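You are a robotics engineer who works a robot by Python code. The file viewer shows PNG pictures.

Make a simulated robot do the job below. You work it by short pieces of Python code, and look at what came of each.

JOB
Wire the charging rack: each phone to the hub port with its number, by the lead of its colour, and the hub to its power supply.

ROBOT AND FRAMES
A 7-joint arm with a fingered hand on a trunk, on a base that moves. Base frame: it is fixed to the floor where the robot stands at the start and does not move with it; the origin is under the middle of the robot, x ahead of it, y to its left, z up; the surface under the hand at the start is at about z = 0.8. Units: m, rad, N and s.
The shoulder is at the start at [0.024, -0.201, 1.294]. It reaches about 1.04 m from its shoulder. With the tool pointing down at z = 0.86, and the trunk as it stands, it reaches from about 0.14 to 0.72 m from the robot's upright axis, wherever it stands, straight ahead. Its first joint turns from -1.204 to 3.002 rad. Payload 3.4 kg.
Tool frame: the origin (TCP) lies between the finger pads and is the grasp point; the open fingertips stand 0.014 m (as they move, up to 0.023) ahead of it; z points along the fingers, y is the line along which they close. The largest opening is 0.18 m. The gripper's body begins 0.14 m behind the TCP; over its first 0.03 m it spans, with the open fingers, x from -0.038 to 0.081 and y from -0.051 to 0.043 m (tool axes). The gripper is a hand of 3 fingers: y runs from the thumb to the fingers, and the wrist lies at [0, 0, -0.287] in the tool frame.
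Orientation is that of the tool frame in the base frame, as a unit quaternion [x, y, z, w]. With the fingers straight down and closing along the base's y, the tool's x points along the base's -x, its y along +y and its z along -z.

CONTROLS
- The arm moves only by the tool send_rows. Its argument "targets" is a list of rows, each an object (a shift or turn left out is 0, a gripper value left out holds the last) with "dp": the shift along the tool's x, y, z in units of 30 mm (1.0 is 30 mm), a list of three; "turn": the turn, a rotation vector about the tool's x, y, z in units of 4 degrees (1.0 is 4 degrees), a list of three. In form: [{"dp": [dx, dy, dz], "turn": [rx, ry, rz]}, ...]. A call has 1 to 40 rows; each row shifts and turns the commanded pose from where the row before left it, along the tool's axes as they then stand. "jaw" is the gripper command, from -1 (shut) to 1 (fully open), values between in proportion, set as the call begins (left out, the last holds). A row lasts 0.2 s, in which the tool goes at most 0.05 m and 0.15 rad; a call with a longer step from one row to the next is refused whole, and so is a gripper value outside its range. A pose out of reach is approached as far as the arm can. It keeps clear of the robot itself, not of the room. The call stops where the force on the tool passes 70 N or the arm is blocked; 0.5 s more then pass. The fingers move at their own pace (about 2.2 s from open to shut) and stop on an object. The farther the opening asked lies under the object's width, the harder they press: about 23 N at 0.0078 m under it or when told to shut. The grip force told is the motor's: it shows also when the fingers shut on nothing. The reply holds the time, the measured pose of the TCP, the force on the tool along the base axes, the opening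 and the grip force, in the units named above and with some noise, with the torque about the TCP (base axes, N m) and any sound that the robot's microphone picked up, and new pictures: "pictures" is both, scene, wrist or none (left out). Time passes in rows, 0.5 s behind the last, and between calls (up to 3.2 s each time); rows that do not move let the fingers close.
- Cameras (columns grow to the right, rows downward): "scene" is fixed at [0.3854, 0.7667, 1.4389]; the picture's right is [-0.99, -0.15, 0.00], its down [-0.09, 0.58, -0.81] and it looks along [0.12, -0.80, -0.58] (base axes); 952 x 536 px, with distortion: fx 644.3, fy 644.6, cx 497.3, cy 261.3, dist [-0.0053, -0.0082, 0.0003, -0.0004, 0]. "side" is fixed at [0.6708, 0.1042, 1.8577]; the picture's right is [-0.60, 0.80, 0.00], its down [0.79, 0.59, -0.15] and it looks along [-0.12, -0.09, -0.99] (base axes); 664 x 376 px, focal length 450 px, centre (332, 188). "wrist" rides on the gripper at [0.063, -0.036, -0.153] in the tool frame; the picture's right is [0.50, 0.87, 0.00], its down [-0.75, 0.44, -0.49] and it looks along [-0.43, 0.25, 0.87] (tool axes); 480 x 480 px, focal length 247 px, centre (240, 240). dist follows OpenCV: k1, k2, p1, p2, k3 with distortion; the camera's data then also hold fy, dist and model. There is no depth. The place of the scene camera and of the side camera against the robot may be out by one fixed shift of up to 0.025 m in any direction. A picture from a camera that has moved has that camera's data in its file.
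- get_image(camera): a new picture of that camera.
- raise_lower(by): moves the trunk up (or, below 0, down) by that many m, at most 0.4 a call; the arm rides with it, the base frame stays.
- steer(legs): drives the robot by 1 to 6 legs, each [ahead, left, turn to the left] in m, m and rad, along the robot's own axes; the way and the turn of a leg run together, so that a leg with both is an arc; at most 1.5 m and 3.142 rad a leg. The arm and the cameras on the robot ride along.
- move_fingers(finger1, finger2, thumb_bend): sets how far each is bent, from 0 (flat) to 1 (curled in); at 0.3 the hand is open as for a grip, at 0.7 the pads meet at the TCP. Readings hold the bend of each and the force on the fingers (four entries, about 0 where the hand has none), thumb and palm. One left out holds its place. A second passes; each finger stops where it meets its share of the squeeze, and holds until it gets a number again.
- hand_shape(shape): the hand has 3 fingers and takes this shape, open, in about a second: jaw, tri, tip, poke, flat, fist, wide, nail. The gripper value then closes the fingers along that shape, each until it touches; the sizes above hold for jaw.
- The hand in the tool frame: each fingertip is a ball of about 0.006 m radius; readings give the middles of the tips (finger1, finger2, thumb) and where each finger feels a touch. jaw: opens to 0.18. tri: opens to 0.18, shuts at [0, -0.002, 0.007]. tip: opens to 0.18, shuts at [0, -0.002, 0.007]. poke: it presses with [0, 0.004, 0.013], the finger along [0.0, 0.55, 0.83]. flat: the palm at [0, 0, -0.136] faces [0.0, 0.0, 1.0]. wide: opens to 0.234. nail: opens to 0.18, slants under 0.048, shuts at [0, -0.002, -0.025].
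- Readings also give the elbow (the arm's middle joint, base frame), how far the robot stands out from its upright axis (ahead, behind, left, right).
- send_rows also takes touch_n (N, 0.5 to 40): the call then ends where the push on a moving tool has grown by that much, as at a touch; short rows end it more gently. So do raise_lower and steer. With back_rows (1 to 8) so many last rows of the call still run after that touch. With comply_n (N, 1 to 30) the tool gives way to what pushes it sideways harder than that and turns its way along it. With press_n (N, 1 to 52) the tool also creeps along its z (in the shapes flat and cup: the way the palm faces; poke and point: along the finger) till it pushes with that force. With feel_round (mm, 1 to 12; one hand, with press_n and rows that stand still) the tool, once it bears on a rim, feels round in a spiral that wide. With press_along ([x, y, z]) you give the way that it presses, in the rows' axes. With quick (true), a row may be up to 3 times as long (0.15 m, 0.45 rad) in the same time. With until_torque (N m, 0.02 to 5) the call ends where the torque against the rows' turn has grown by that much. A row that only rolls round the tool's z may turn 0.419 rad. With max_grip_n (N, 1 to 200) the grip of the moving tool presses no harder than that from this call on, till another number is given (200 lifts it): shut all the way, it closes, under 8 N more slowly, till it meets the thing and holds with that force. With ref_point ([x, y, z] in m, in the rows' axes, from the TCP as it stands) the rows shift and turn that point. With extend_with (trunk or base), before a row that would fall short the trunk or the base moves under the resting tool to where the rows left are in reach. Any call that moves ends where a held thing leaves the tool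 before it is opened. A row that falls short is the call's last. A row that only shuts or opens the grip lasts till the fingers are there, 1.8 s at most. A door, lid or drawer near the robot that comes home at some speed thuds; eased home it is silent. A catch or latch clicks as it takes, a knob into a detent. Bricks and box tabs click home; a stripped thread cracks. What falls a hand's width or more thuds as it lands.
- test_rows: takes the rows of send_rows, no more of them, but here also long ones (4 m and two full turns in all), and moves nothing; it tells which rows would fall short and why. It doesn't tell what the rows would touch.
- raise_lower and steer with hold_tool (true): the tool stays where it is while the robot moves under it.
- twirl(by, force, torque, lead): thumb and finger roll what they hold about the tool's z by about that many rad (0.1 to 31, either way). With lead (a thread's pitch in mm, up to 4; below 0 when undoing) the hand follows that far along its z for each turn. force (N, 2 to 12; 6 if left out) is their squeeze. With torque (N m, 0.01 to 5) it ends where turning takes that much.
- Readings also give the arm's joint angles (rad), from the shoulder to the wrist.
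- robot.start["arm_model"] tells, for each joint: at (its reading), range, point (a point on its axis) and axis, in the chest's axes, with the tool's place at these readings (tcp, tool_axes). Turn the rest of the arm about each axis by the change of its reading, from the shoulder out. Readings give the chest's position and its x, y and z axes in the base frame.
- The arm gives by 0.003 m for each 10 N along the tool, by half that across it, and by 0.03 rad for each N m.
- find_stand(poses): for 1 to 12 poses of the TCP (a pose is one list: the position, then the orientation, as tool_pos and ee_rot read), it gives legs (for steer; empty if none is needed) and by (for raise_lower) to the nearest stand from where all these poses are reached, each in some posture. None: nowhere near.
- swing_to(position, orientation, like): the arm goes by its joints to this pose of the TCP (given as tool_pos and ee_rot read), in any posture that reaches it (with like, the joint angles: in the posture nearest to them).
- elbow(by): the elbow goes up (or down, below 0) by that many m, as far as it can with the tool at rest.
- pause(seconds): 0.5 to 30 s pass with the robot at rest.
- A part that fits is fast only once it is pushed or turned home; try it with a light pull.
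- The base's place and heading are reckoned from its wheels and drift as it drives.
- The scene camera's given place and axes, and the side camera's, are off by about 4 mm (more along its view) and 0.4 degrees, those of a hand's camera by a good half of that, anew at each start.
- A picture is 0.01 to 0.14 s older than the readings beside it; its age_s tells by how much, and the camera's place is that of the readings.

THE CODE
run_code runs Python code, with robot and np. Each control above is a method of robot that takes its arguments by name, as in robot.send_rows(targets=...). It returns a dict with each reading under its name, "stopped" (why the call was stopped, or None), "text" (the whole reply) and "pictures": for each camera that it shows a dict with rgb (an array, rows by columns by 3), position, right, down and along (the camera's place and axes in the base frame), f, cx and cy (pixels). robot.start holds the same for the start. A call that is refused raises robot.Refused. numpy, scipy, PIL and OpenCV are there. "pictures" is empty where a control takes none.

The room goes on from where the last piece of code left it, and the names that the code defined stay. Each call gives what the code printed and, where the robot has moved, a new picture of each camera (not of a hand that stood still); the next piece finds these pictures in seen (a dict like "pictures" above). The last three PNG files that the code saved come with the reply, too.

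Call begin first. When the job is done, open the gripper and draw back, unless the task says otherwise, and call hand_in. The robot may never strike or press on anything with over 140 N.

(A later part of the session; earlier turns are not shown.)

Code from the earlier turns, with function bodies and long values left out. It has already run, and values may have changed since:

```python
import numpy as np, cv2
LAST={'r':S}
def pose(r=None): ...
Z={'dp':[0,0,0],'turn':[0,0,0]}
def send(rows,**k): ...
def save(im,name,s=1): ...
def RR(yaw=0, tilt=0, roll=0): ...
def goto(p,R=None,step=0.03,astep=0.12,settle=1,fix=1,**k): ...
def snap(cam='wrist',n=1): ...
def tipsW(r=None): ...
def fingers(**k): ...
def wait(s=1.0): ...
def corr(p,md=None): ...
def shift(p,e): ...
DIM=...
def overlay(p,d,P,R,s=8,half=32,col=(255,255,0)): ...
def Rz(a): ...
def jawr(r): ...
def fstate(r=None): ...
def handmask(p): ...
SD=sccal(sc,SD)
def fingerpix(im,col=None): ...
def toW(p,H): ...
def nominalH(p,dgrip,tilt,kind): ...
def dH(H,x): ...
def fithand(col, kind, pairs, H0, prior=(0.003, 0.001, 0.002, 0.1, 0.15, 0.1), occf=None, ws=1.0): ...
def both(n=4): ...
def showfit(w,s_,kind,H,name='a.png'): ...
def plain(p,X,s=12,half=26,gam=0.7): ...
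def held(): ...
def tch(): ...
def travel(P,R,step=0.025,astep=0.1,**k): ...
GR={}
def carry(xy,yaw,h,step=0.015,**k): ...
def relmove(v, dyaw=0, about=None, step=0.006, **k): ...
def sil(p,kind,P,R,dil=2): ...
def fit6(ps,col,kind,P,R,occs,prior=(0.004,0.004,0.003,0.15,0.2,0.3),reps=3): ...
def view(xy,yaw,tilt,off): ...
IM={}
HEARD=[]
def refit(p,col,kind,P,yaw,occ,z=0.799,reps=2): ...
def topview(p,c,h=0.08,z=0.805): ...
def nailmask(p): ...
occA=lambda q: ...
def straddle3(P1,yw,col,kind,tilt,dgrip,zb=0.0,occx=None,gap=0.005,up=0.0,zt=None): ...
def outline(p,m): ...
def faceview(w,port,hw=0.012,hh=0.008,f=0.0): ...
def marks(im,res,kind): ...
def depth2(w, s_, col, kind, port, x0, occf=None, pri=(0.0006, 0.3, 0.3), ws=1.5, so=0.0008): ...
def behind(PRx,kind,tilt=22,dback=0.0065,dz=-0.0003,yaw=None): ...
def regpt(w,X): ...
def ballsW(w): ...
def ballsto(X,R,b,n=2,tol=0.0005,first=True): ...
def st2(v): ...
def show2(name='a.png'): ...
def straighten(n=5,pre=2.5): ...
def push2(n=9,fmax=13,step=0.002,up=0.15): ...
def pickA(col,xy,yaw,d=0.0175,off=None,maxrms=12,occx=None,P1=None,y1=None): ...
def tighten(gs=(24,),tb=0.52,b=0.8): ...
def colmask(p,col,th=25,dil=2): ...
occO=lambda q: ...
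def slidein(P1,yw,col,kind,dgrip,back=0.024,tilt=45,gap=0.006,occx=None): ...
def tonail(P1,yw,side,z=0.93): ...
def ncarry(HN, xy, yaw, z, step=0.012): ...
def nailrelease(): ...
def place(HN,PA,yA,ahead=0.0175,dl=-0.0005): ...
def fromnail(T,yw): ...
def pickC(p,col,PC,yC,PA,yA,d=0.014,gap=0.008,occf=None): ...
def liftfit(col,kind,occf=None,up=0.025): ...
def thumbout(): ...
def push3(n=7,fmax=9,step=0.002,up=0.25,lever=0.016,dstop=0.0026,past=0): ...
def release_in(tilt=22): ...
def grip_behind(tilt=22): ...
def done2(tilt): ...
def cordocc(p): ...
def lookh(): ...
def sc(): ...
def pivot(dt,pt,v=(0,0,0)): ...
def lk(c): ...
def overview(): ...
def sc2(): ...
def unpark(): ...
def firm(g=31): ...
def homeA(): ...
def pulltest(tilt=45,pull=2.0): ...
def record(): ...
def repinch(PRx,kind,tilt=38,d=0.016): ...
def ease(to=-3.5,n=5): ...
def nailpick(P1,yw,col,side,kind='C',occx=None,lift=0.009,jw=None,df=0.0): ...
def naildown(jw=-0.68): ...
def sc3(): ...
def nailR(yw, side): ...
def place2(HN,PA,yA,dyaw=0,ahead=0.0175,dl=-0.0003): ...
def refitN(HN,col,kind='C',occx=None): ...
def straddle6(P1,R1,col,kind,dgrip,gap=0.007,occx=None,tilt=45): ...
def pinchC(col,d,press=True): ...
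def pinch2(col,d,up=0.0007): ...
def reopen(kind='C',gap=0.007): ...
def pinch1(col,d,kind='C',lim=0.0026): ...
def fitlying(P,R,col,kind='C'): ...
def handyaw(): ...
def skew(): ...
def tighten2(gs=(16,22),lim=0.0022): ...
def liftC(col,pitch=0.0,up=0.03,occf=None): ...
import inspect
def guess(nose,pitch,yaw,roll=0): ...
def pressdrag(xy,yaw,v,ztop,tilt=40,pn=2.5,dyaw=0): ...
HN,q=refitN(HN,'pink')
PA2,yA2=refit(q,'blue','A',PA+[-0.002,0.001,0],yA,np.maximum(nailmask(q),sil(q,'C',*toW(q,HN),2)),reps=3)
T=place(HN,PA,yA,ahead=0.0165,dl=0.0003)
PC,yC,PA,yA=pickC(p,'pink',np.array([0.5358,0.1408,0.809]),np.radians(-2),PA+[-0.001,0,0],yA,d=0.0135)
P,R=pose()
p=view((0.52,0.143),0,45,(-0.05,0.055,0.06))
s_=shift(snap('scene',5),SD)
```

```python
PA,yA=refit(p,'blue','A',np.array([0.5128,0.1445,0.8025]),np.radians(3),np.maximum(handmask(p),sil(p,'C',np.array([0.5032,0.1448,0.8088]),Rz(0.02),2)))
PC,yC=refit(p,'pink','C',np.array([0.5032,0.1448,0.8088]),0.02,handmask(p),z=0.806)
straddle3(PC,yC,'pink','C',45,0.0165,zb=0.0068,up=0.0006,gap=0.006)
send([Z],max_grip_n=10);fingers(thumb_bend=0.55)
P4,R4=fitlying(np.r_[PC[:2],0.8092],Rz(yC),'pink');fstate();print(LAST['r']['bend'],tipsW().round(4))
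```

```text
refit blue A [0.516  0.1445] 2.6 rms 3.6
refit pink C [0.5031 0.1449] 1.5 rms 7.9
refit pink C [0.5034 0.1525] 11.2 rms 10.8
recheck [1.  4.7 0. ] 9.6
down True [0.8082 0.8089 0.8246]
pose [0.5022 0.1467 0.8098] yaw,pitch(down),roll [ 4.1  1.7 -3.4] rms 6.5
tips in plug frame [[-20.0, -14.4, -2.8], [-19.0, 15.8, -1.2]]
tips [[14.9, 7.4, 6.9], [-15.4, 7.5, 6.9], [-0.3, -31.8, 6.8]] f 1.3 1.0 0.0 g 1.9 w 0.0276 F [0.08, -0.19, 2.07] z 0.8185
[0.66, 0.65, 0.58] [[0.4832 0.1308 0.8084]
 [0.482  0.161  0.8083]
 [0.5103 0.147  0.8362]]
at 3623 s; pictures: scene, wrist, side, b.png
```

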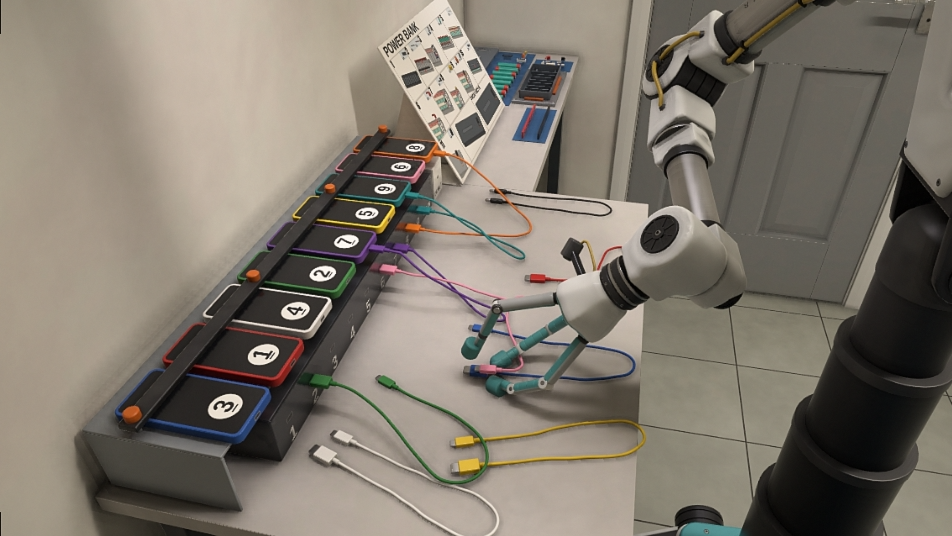

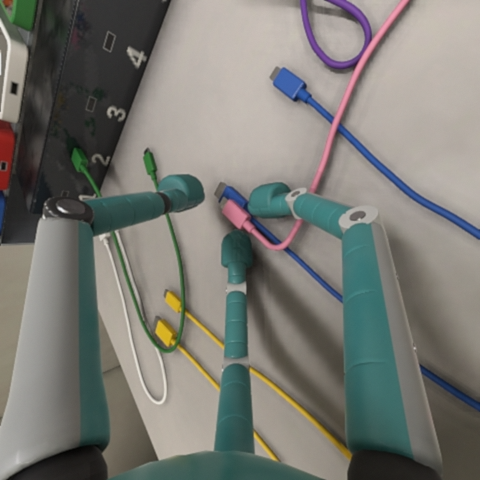

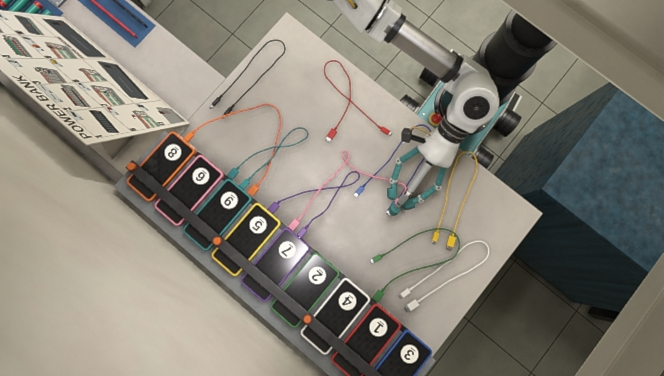

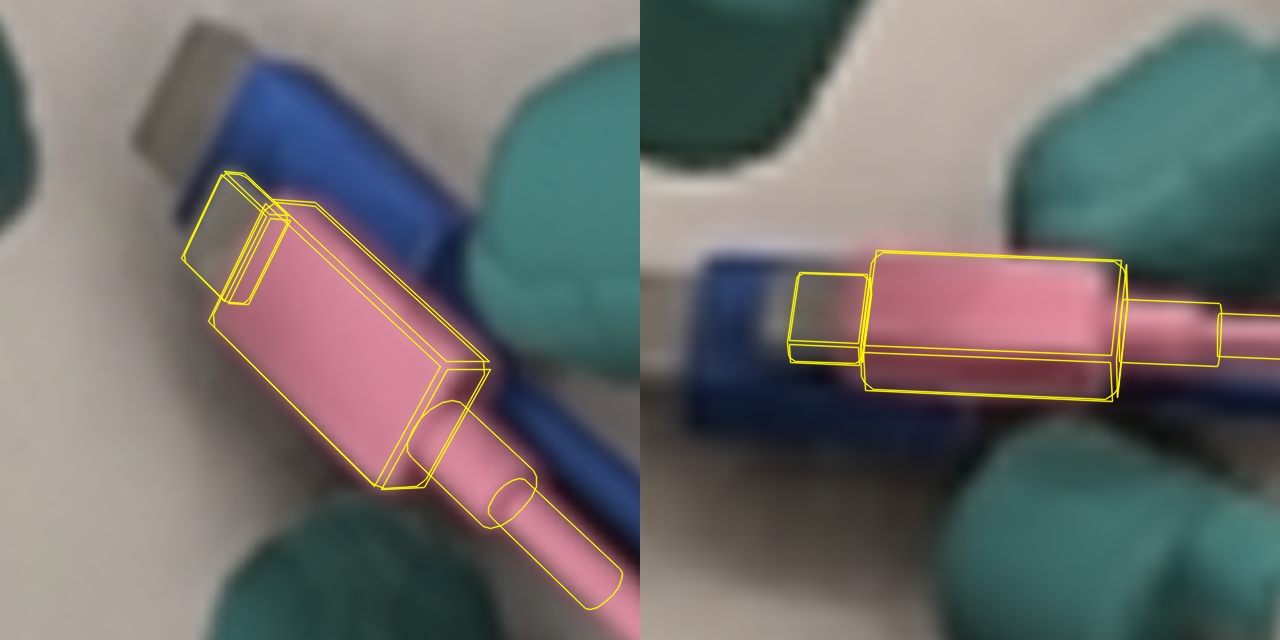

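```python
relmove(np.array([0.0012,-0.0002,0.0012]));wait(0.5);fstate()
for b in [0.66,0.67,0.68,0.69,0.70,0.71]:
    r=fingers(finger1=b,finger2=b);T=np.array(r['fingertips']);print(b,(T[:2]*1000).round(1).tolist(),r['finger forces'][:2],r['bend'],r['grasp_force'],tipsW()[:2,2].round(4))
    if min(r['finger forces'][:2])>3.5: break
P4,R4=fitlying(P4,R4,'pink')
```

```text
tips [[15.0, 8.9, 7.9], [-14.7, 9.1, 7.5], [0.1, -40.4, 6.9]] f 0.4 0.3 0.1 g 0.1 w 0.036 F [-0.29, 0.04, 0.8] z 0.819
0.66 [[12.1, 7.7, 6.9], [-12.6, 8.0, 7.4]] [0.0, 0.0] [0.66, 0.66, 0.55] 0.1 [0.8084 0.8078]
0.67 [[12.1, 7.0, 6.8], [-11.2, 6.7, 8.2]] [0.2, 0.3] [0.67, 0.67, 0.55] 0.3 [0.8091 0.8082]
0.68 [[11.0, 4.7, 7.9], [-9.6, 7.1, 6.1]] [3.8, 3.9] [0.67, 0.68, 0.55] 4.2 [0.8098 0.8093]
pose [0.5041 0.1482 0.8115] yaw,pitch(down),roll [ 5.4  3.6 -0.9] rms 7.2
tips in plug frame [[-17.1, -12.0, -3.4], [-18.1, 8.3, -3.2]]
at 3628 s; pictures: scene, wrist, side, b.png
```

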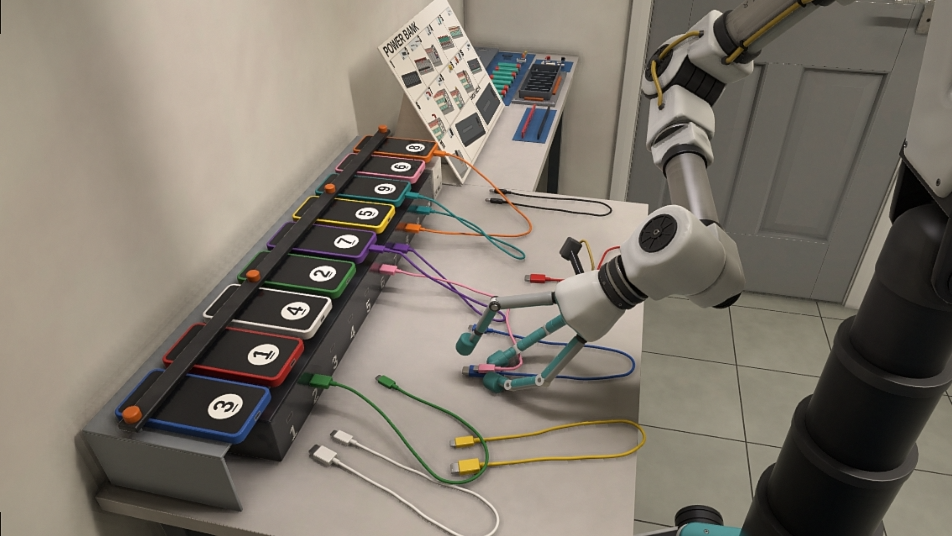

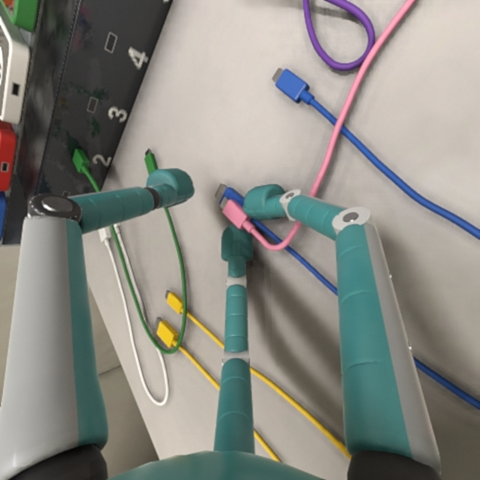

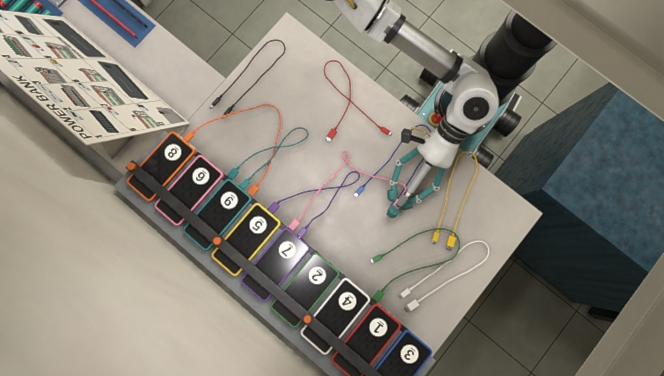

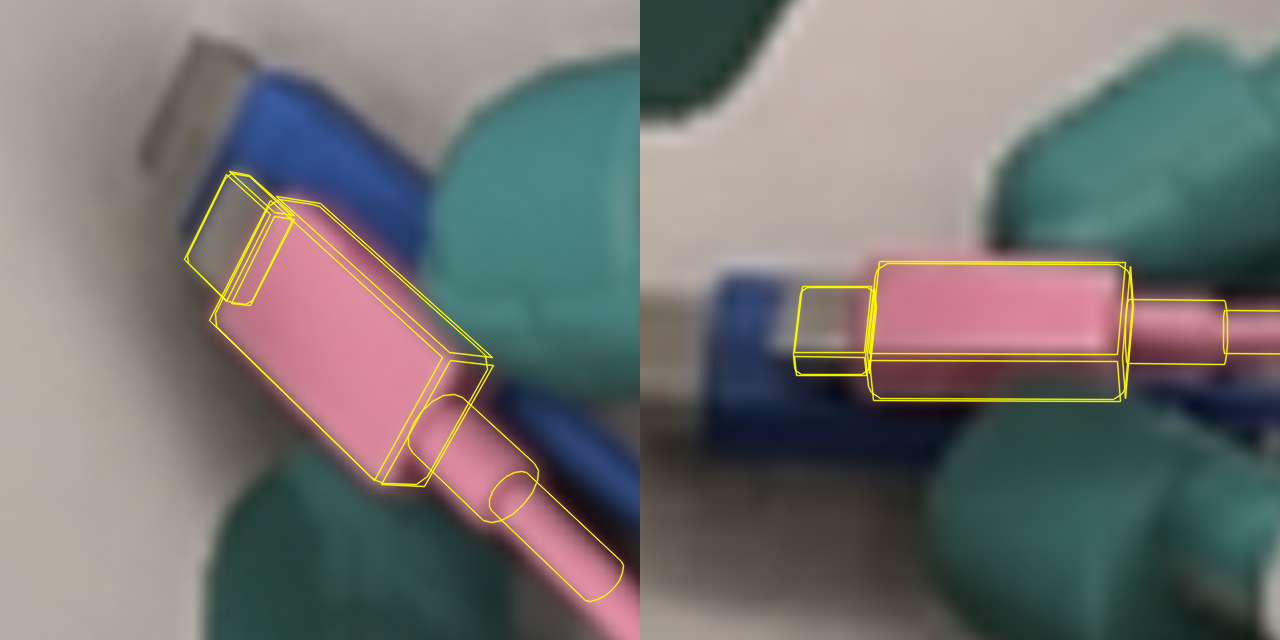

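```python
tch();fstate()
w,s_=both();P4,R4=fit6([w,s_],'pink','C',P4,R4,[handmask(w),fingerpix(s_['rgb'])],prior=(0.004,0.004,0.002,0.1,0.1,0.3));print((R4.inv().apply(tipsW()[:2]-P4)*1000).round(1).tolist())
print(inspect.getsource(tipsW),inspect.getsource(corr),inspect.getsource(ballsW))
```

```text
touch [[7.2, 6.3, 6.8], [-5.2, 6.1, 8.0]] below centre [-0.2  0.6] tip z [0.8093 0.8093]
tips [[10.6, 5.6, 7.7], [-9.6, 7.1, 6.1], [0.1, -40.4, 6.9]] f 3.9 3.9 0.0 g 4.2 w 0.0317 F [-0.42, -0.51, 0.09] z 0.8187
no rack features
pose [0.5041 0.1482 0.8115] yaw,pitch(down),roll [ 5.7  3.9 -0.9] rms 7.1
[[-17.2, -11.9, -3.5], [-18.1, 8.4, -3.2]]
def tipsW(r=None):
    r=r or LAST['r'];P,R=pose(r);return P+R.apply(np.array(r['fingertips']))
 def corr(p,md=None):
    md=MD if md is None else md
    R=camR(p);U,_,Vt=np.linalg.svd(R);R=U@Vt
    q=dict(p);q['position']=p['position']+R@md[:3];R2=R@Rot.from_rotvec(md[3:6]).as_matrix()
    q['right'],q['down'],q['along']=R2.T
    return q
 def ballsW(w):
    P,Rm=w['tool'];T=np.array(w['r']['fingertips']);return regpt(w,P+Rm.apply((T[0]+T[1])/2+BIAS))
at 3630 s; pictures: scene, wrist, side
```

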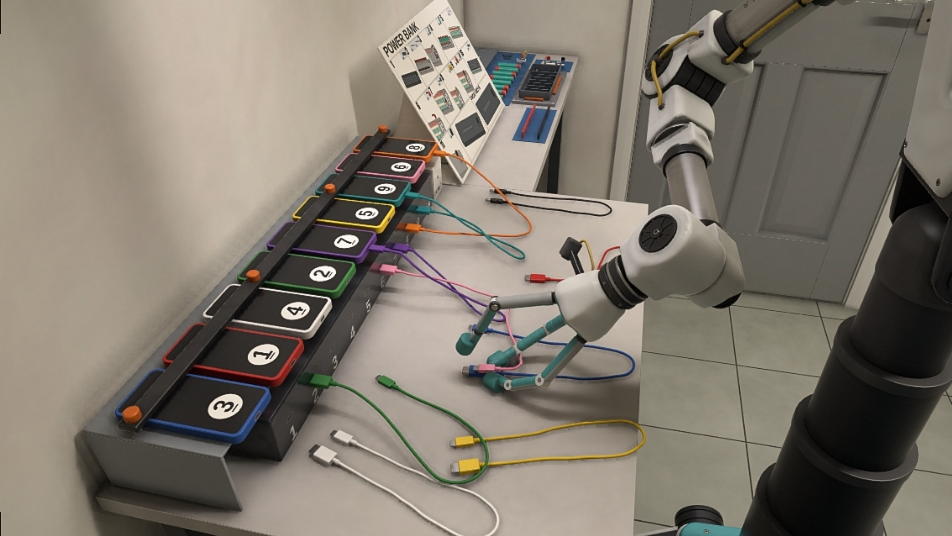

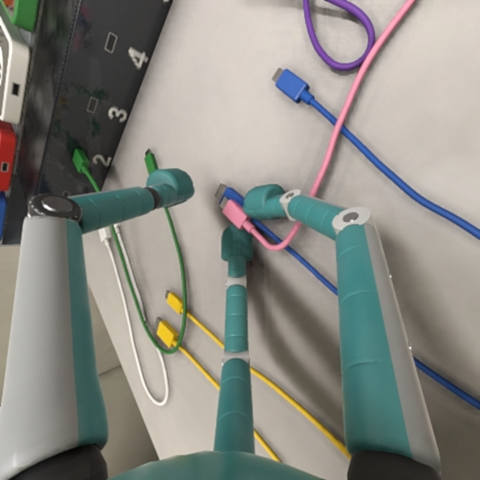

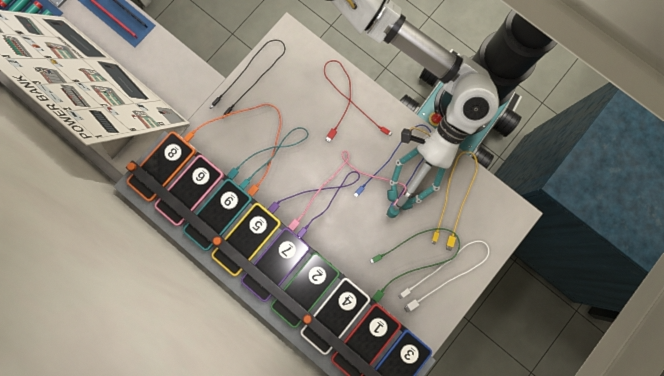

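```python
def close(b0,b1,fmin,db=0.01,show=True):
    b=b0
    while b<=b1+1e-6:
        r=fingers(finger1=b,finger2=b);T=np.array(r['fingertips']);GR['b']=b
        if show: print(round(b,3),(T[:2]*1000).round(1).tolist(),r['finger forces'][:2],r['bend'][:2],tipsW()[:2,2].round(4))
        if min(r['finger forces'][:2])>fmin: return True
        b+=db
    return False
fingers(finger1=0.672,finger2=0.672);fingers(finger1=0.66,finger2=0.66);fstate()
P4,R4=fitlying(P4,R4,'pink')
```

```text
tips [[13.2, 8.4, 6.5], [-14.1, 8.4, 6.9], [0.1, -40.4, 6.9]] f 0.0 0.0 0.0 g 0.1 w 0.0342 F [-0.01, -0.02, 0.23] z 0.8187
pose [0.5031 0.1479 0.8113] yaw,pitch(down),roll [1.1 1.2 1.1] rms 7.2
tips in plug frame [[-18.0, -15.7, -3.1], [-17.1, 12.2, -2.8]]
at 3633 s; pictures: scene, wrist, side, b.png
```

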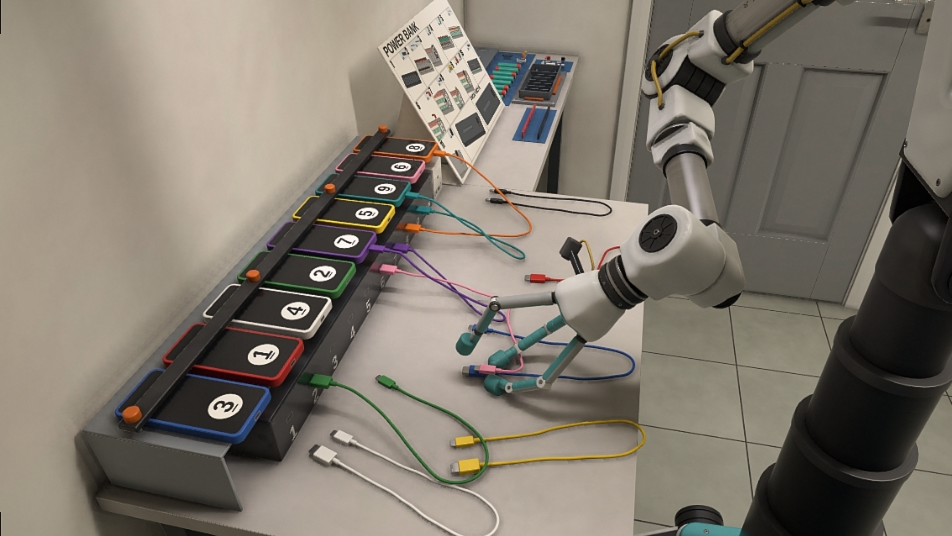

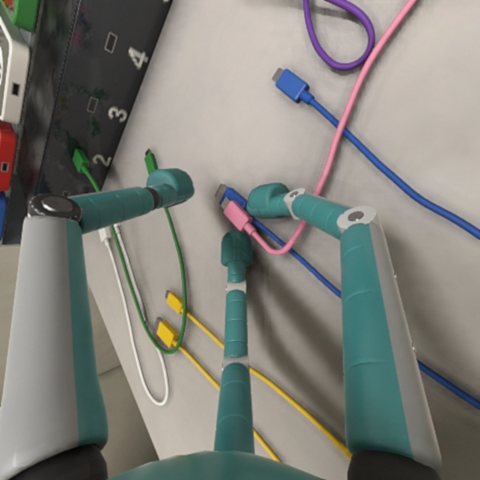

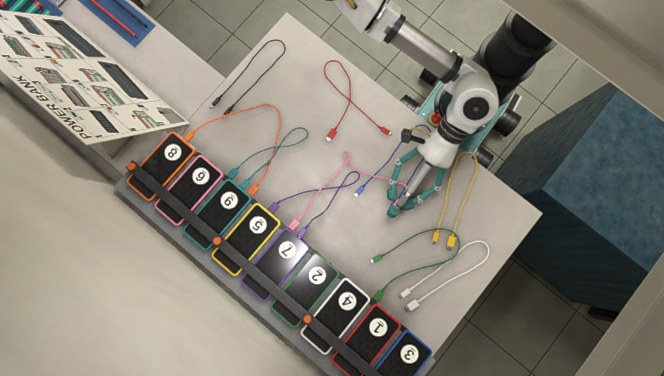

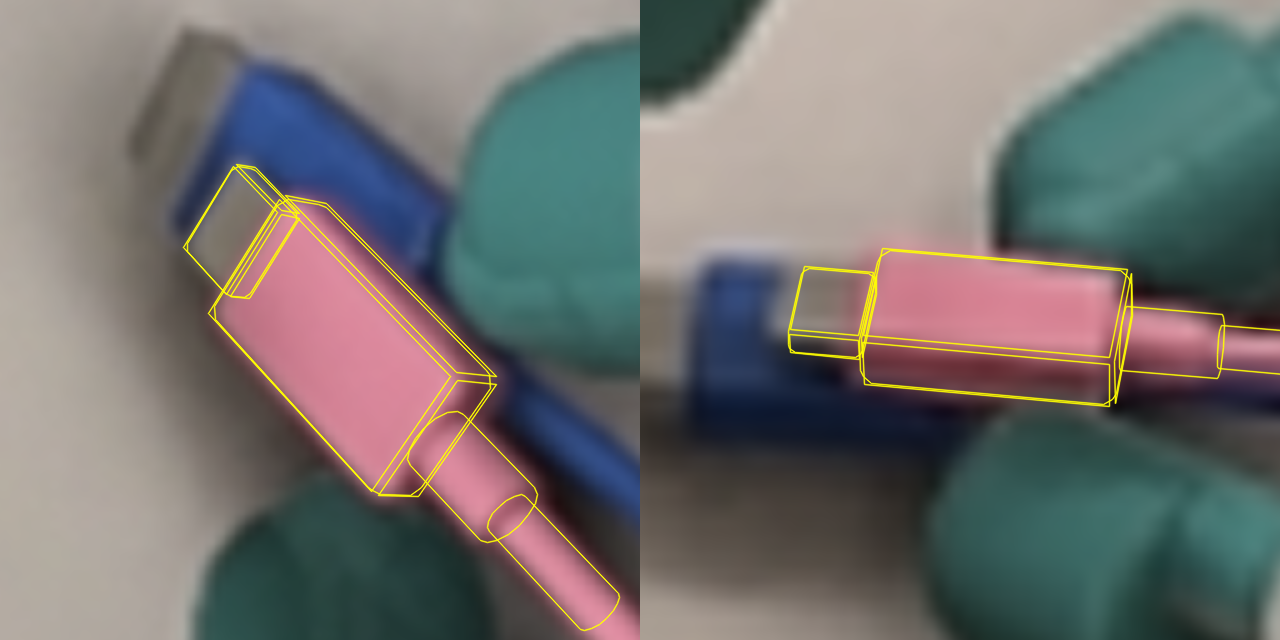

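```python
relmove(np.array([0.0006,0.0004,0.0011]));wait(0.5)
close(0.668,0.70,3.0,db=0.006);tch()
send([Z],max_grip_n=30);fstate()
close(GR['b']+0.004,0.72,7.5,db=0.004);tch()
P4,R4=fitlying(P4,R4,'pink')
```

```text
0.668 [[13.2, 8.4, 6.5], [-14.7, 6.8, 6.8]] [0.0, 0.1] [0.66, 0.66] [0.8102 0.811 ]
0.674 [[12.2, 7.6, 8.3], [-12.6, 6.7, 7.2]] [0.2, 0.1] [0.67, 0.67] [0.8095 0.8108]
0.68 [[10.5, 4.4, 6.8], [-10.8, 5.3, 7.7]] [3.6, 3.6] [0.68, 0.67] [0.8128 0.8115]
   touch [[5.2, 5.0, 7.7], [-6.9, 6.1, 8.0]] below centre [1.1 0.8] tip z [0.8123 0.8108]
tips [[13.3, 6.8, 8.6], [-8.3, 4.1, 5.8], [0.1, -40.4, 6.9]] f 2.8 2.9 0.0 g 2.8 w 0.0339 F [0.04, -0.43, 0.14] z 0.8207
0.684 [[9.7, 5.6, 5.7], [-10.4, 3.6, 5.1]] [4.7, 4.7] [0.68, 0.69] [0.8128 0.8145]
0.688 [[10.2, 6.3, 7.9], [-10.9, 6.9, 8.6]] [4.2, 4.2] [0.68, 0.67] [0.8101 0.8091]
0.692 [[10.9, 3.9, 7.9], [-9.2, 2.8, 8.1]] [8.3, 8.2] [0.68, 0.69] [0.8119 0.8124]
   touch [[6.9, 4.1, 8.2], [-4.6, 3.2, 7.9]] below centre [0.3 0.1] tip z [0.8119 0.8124]
pose [0.5072 0.144  0.8127] yaw,pitch(down),roll [-1.7 -4.9  2.2] rms 6.7
tips in plug frame [[-17.1, -11.4, 1.1], [-17.4, 8.7, 0.9]]
at 3644 s; pictures: scene, wrist, side, b.png
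```

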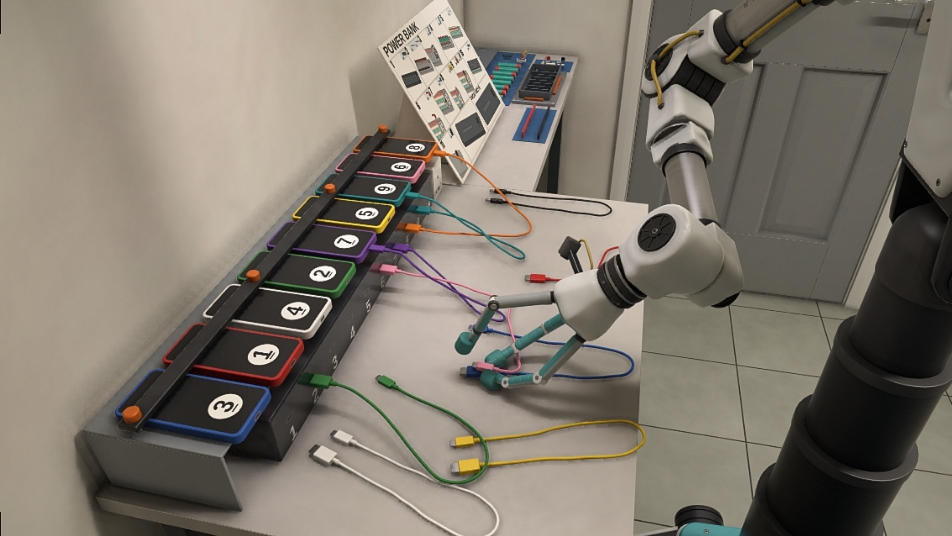

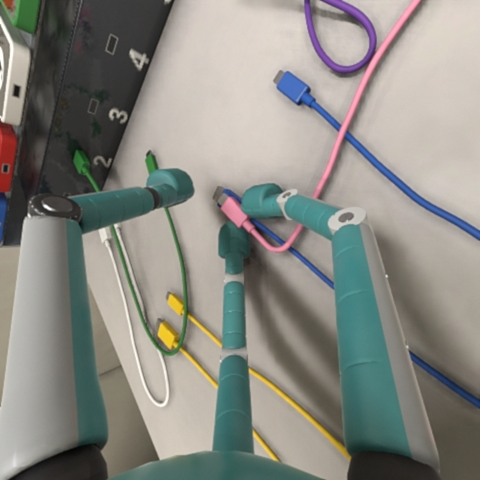

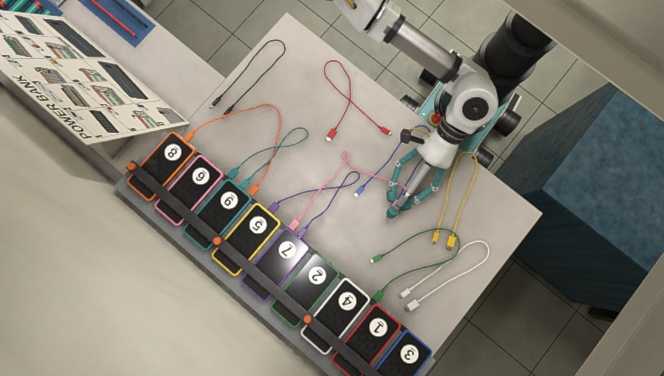

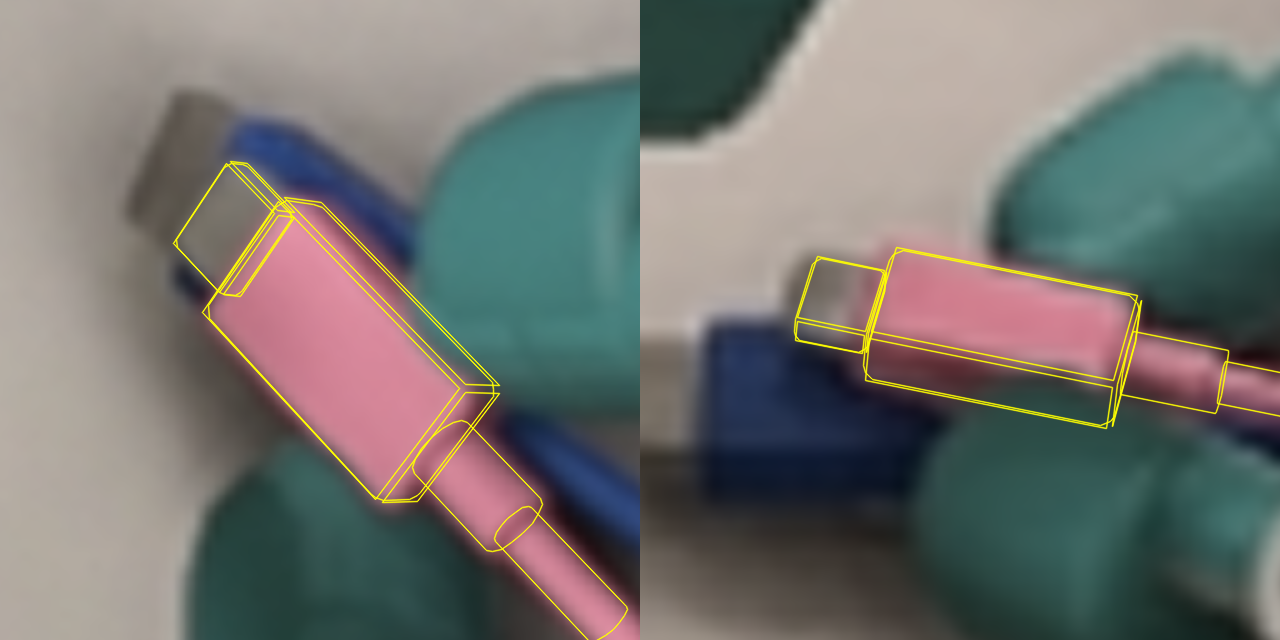

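```python
GR.update(col='pink',kind='C',tilt=45,d=0.0155,strong=True)
def liftH(col,kind,pitch=0.0,up=0.03,occf=None):
    relmove(np.array([0,0,up]),step=0.005);held();fstate()
    w,s_=both();H0=dH(nominalH(w,GR['d'],45,kind),np.array([0.002,0.001,0.002,0,pitch,0]))
    H=fithand(col,kind,[(w,s_)],H0,prior=(0.003,0.002,0.003,0.15,0.2,0.15),occf=occf);H=fithand(col,kind,[(w,s_)],H,prior=(0.003,0.002,0.003,0.1,0.15,0.15),occf=occf);showfit(w,s_,kind,H)
    P_,R_=toW(w,H);print(P_.round(4),np.degrees(R_.as_euler('ZYX')).round(1),handyaw(),(R_.inv().apply(tipsW()[:2]-P_)*1000).round(1).tolist());return H
H=liftH('pink','C',-0.08)
carry((0.52,0.09),0,0.08,step=0.012);carry((0.54,0.02),0,0.12,step=0.012);fstate()
thumbout();fstate()
carry((0.555,-0.07),0,0.125,step=0.012);fstate()
s_=shift(snap('scene',4),SD);save(plain(s_,np.array([0.56,-0.04,0.85]),5,130),'b.png')
```

```text
tips [[10.9, 3.9, 7.9], [-9.2, 2.8, 8.1], [0.1, -40.4, 6.9]] f 8.4 8.4 0.1 g 8.8 w 0.0308 F [0.1, -0.1, -0.4] z 0.8508
no rack features
in hand: d(f,l,u) mm [-3.  -1.9  2.2] roll,pitch,yaw [ 2.5  1.  -4.3] +- [0.15 0.15 0.24] [1.9 0.7 0.4] rms 5.5
in hand: d(f,l,u) mm [-0.1 -0.1  0.3] roll,pitch,yaw [ 1.  -0.3  0.1] +- [0.16 0.15 0.23] [1.9 0.6 0.4] rms 5.8
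[0.506  0.1443 0.8431] [-2.2 -3.8  3.2] [ 2.   0.  -0.5] [[-14.0, -10.1, 0.9], [-14.5, 10.0, 0.2]]
at [0.52 0.09] 0 0.08 F [0.4, -0.3, 0.1] ff [8.4, 8.5]
at [0.54 0.02] 0 0.12 F [-0.2, -0.1, 0.0] ff [8.7, 8.6]
tips [[10.0, 4.8, 8.1], [-9.1, 2.1, 8.2], [0.1, -40.4, 6.9]] f 8.7 8.6 0.1 g 8.7 w 0.0313 F [-0.2, -0.1, 0.0] z 0.9342
Traceback (most recent call last):
  File "code347", line 9, in <module>
    thumbout();fstate()
    ~~~~~~~~^^
  File "code218", line 7, in thumbout
    held()
    ~~~~^^
  File "code66", line 18, in held
    if min(ff[:2])<2: raise Bad('plug lost')
                      ^^^^^^^^^^^^^^^^^^^^^^
Bad: plug lost
at 3654 s; pictures: scene, wrist, side, a.png
```

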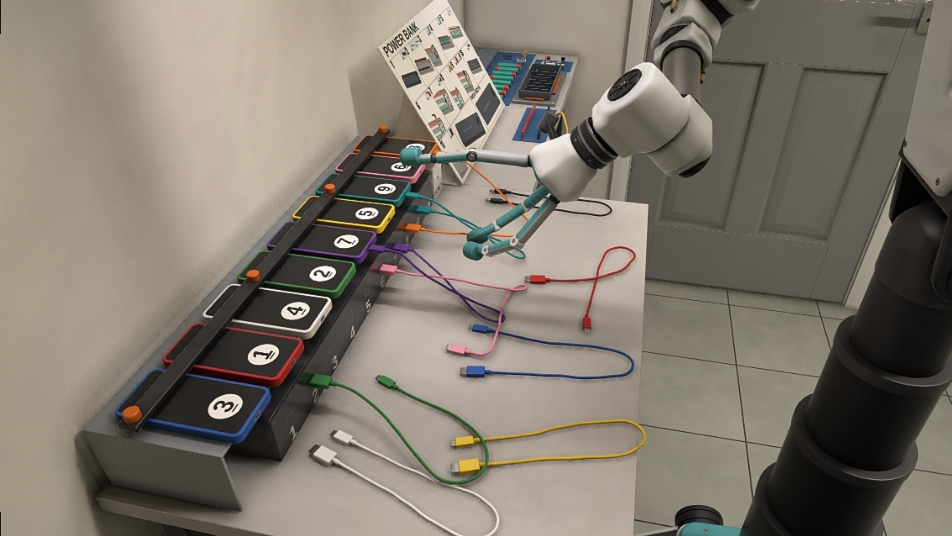

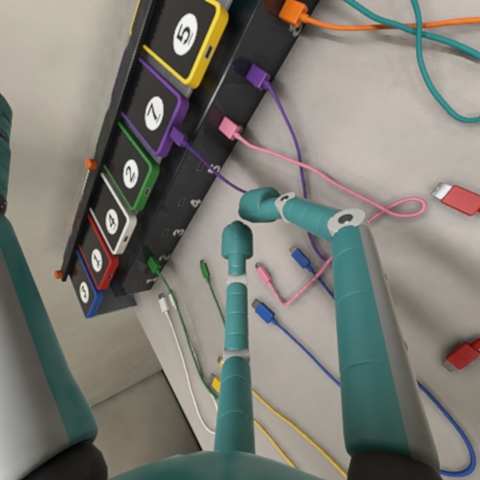

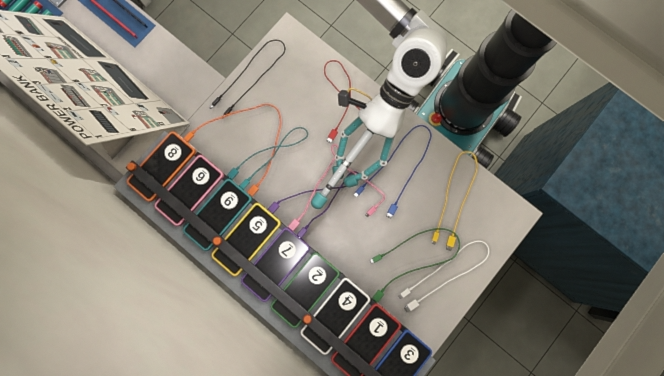

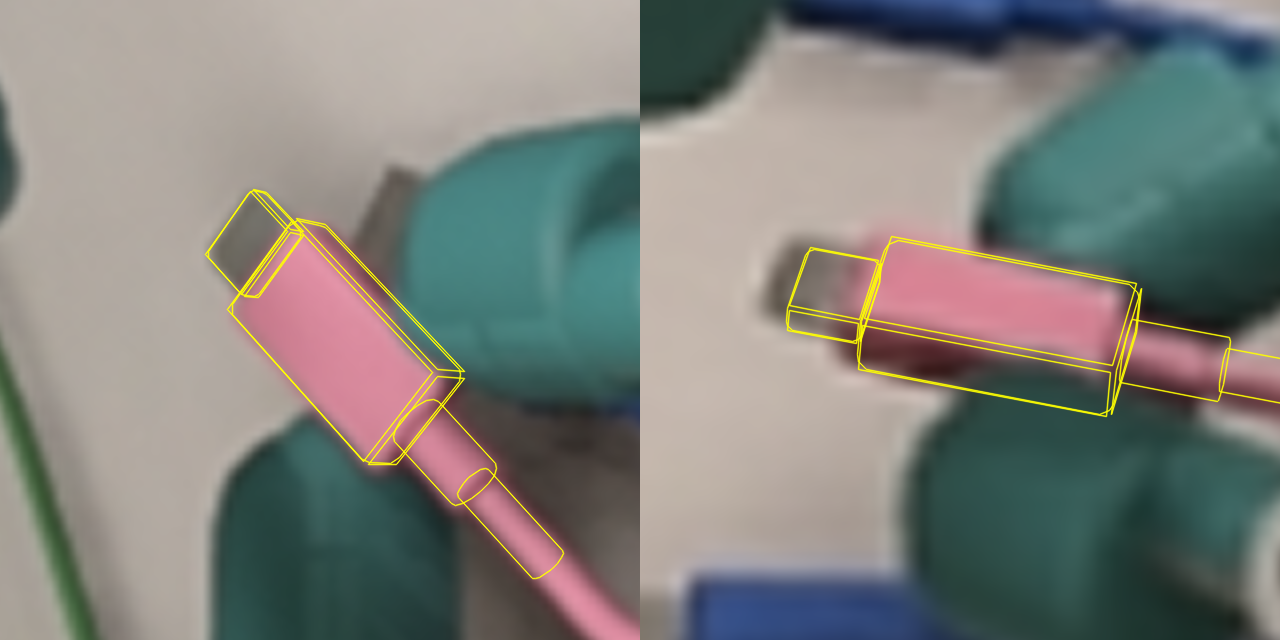

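```python
fstate();print(LAST['r']['bend'],HEARD[-2:])
send([Z]*8,jaw=jawr(0.021),max_grip_n=20)
travel([0.50,0.12,0.90],RR(0,45,-90),step=0.02)
p=view((0.54,0.11),0,45,(-0.05,0.075,0.06));s_=shift(snap('scene',5),SD)
save(np.hstack([topview(p,np.array([0.52,0.11]),0.11,0.803),plain(s_,np.array([0.53,0.05,0.808]),4,80)]),'a.png')
```

```text
tips [[7.7, 3.9, 7.6], [-7.5, 5.1, 8.4], [0.1, -138.7, -14.7]] f 0.1 0.0 0.0 g 0.1 w 0.1286 F [-0.19, -0.28, 0.1] z 0.9342
[0.69, 0.69, 0.0] [(2722.3, 'snap'), (2853.7, 'snap')]
at 3662 s; pictures: scene, wrist, side, a.png
```

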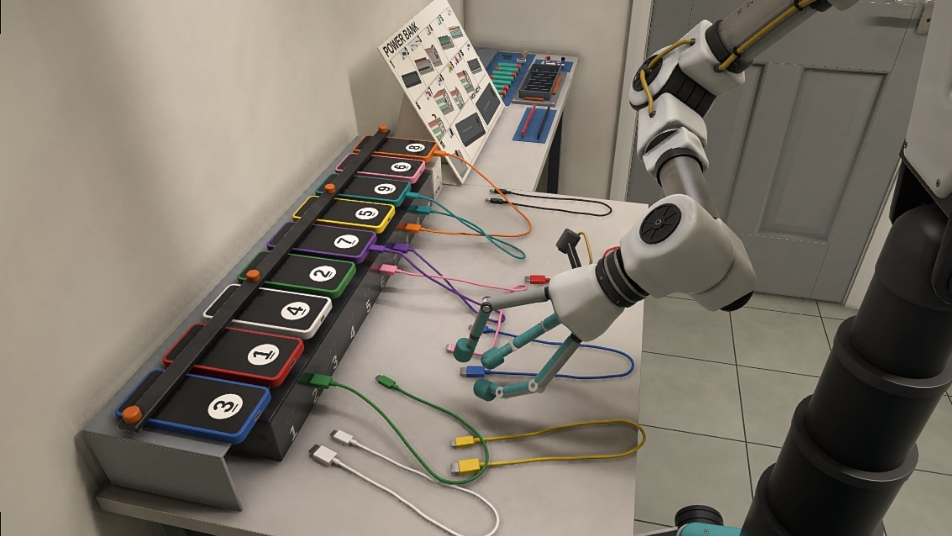

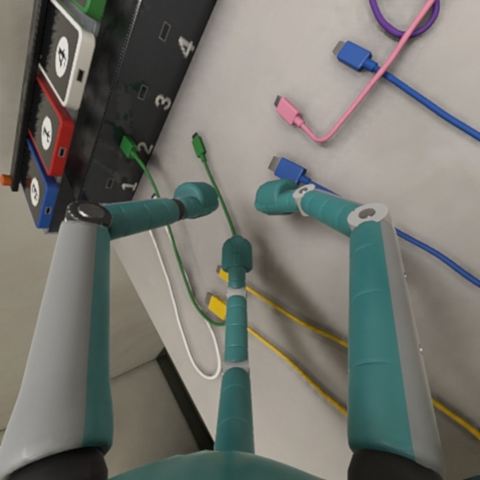

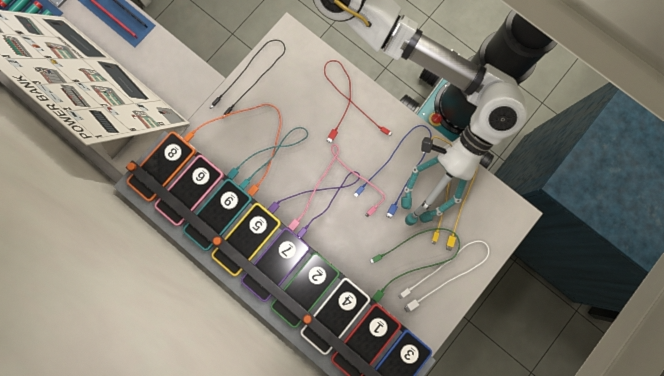

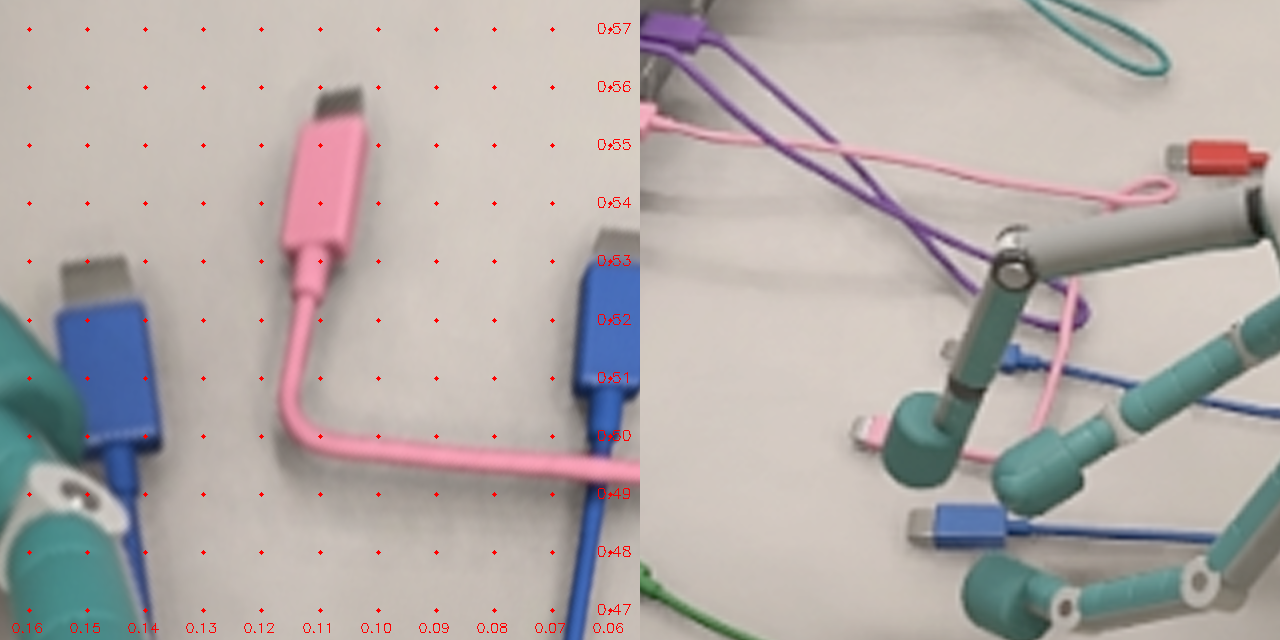

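```python
PC,yC=refit(p,'pink','C',np.array([0.555,0.1075,0.8025]),np.radians(-11),handmask(p))
PA,yA=refit(p,'blue','A',np.array([0.523,0.148,0.8032]),np.radians(6),handmask(p))
src=inspect.getsource(nailpick).replace('<0.0045','<0.007');exec(src)
tonail(PC,yC,2)
HN=nailpick(PC,yC,'pink',2)
def stepfit(HN,col,colA,PA,yA,off=(0.012,0.018),z=0.826):
    T=PA+Rz(yA).apply([off[0],off[1],0]);ncarry(HN,T[:2],np.degrees(yA),z,step=0.008);HN,q=refitN(HN,col)
    PA2,yA2=refit(q,colA,'A',PA,yA,np.maximum(nailmask(q),sil(q,'C',*toW(q,HN),2)),reps=3)
    save(np.hstack([overlay(q,DIM['C'],*toW(q,HN),10,32),overlay(q,DIM['A'],PA2,Rz(yA2),10,32)]),'b.png');return HN,PA2,yA2
relmove(np.array([0,0,0.016]),step=0.006)
HN,PA,yA=stepfit(HN,'pink','blue',PA,yA)
```

```text
refit pink C [0.5535 0.1073] -9.6 rms 4.6
refit blue A [0.5209 0.1476] 7.2 rms 3.5
q [1.08, 0.53, -1.4, 1.92, 1.14, -1.64, -2.15] elbow [0.35, -0.21, 1.21]
refit pink C [0.55   0.1083] -8.5 rms 4.6
recheck [-3.8 -2.4  0. ]
down True [0.8082 0.8087 0.8088]
tips [[14.9, 7.4, -24.9], [-13.7, 8.2, -25.1], [0.3, -16.9, -25.5]] f 0.0 4.6 0.4 g 0.1 w 0.0215 F [0.35, -0.7, 3.52] z 0.7827
tips [[12.6, 6.9, -24.3], [-10.7, 5.8, -27.8], [-0.1, -12.0, -25.9]] f 4.6 6.8 2.0 g 4.9 w 0.0154 F [-0.31, -0.86, 4.26] z 0.7822
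tips [[11.4, 5.8, -26.1], [-10.4, 4.9, -25.0], [-0.1, -12.0, -25.9]] f 3.3 2.6 1.4 g 3.8 w 0.0129 F [0.08, -0.25, -0.43] z 0.7886
[[0.0077, 0.0036, -0.0222], [-0.0075, 0.005, -0.0201], [0.0029, -0.0101, -0.0194]]
pose [0.5536 0.1048 0.8104] yaw,pitch(down),roll [-17.3   0.1  -0.1] rms 4.6
tips [[11.4, 5.8, -26.1], [-11.5, 5.8, -24.8], [0.1, -12.2, -25.6]] f 3.8 2.7 1.8 g 3.2 w 0.0128 F [-0.6, 0.4, 0.0] z 0.8023
pose [0.532  0.1674 0.8244] yaw,pitch(down),roll [ 7.2  0.2 -0.3] rms 4.8
refit blue A [0.5197 0.1476] 6.6 rms 3.6
at 3689 s; pictures: scene, wrist, side, a.png, b.png
```

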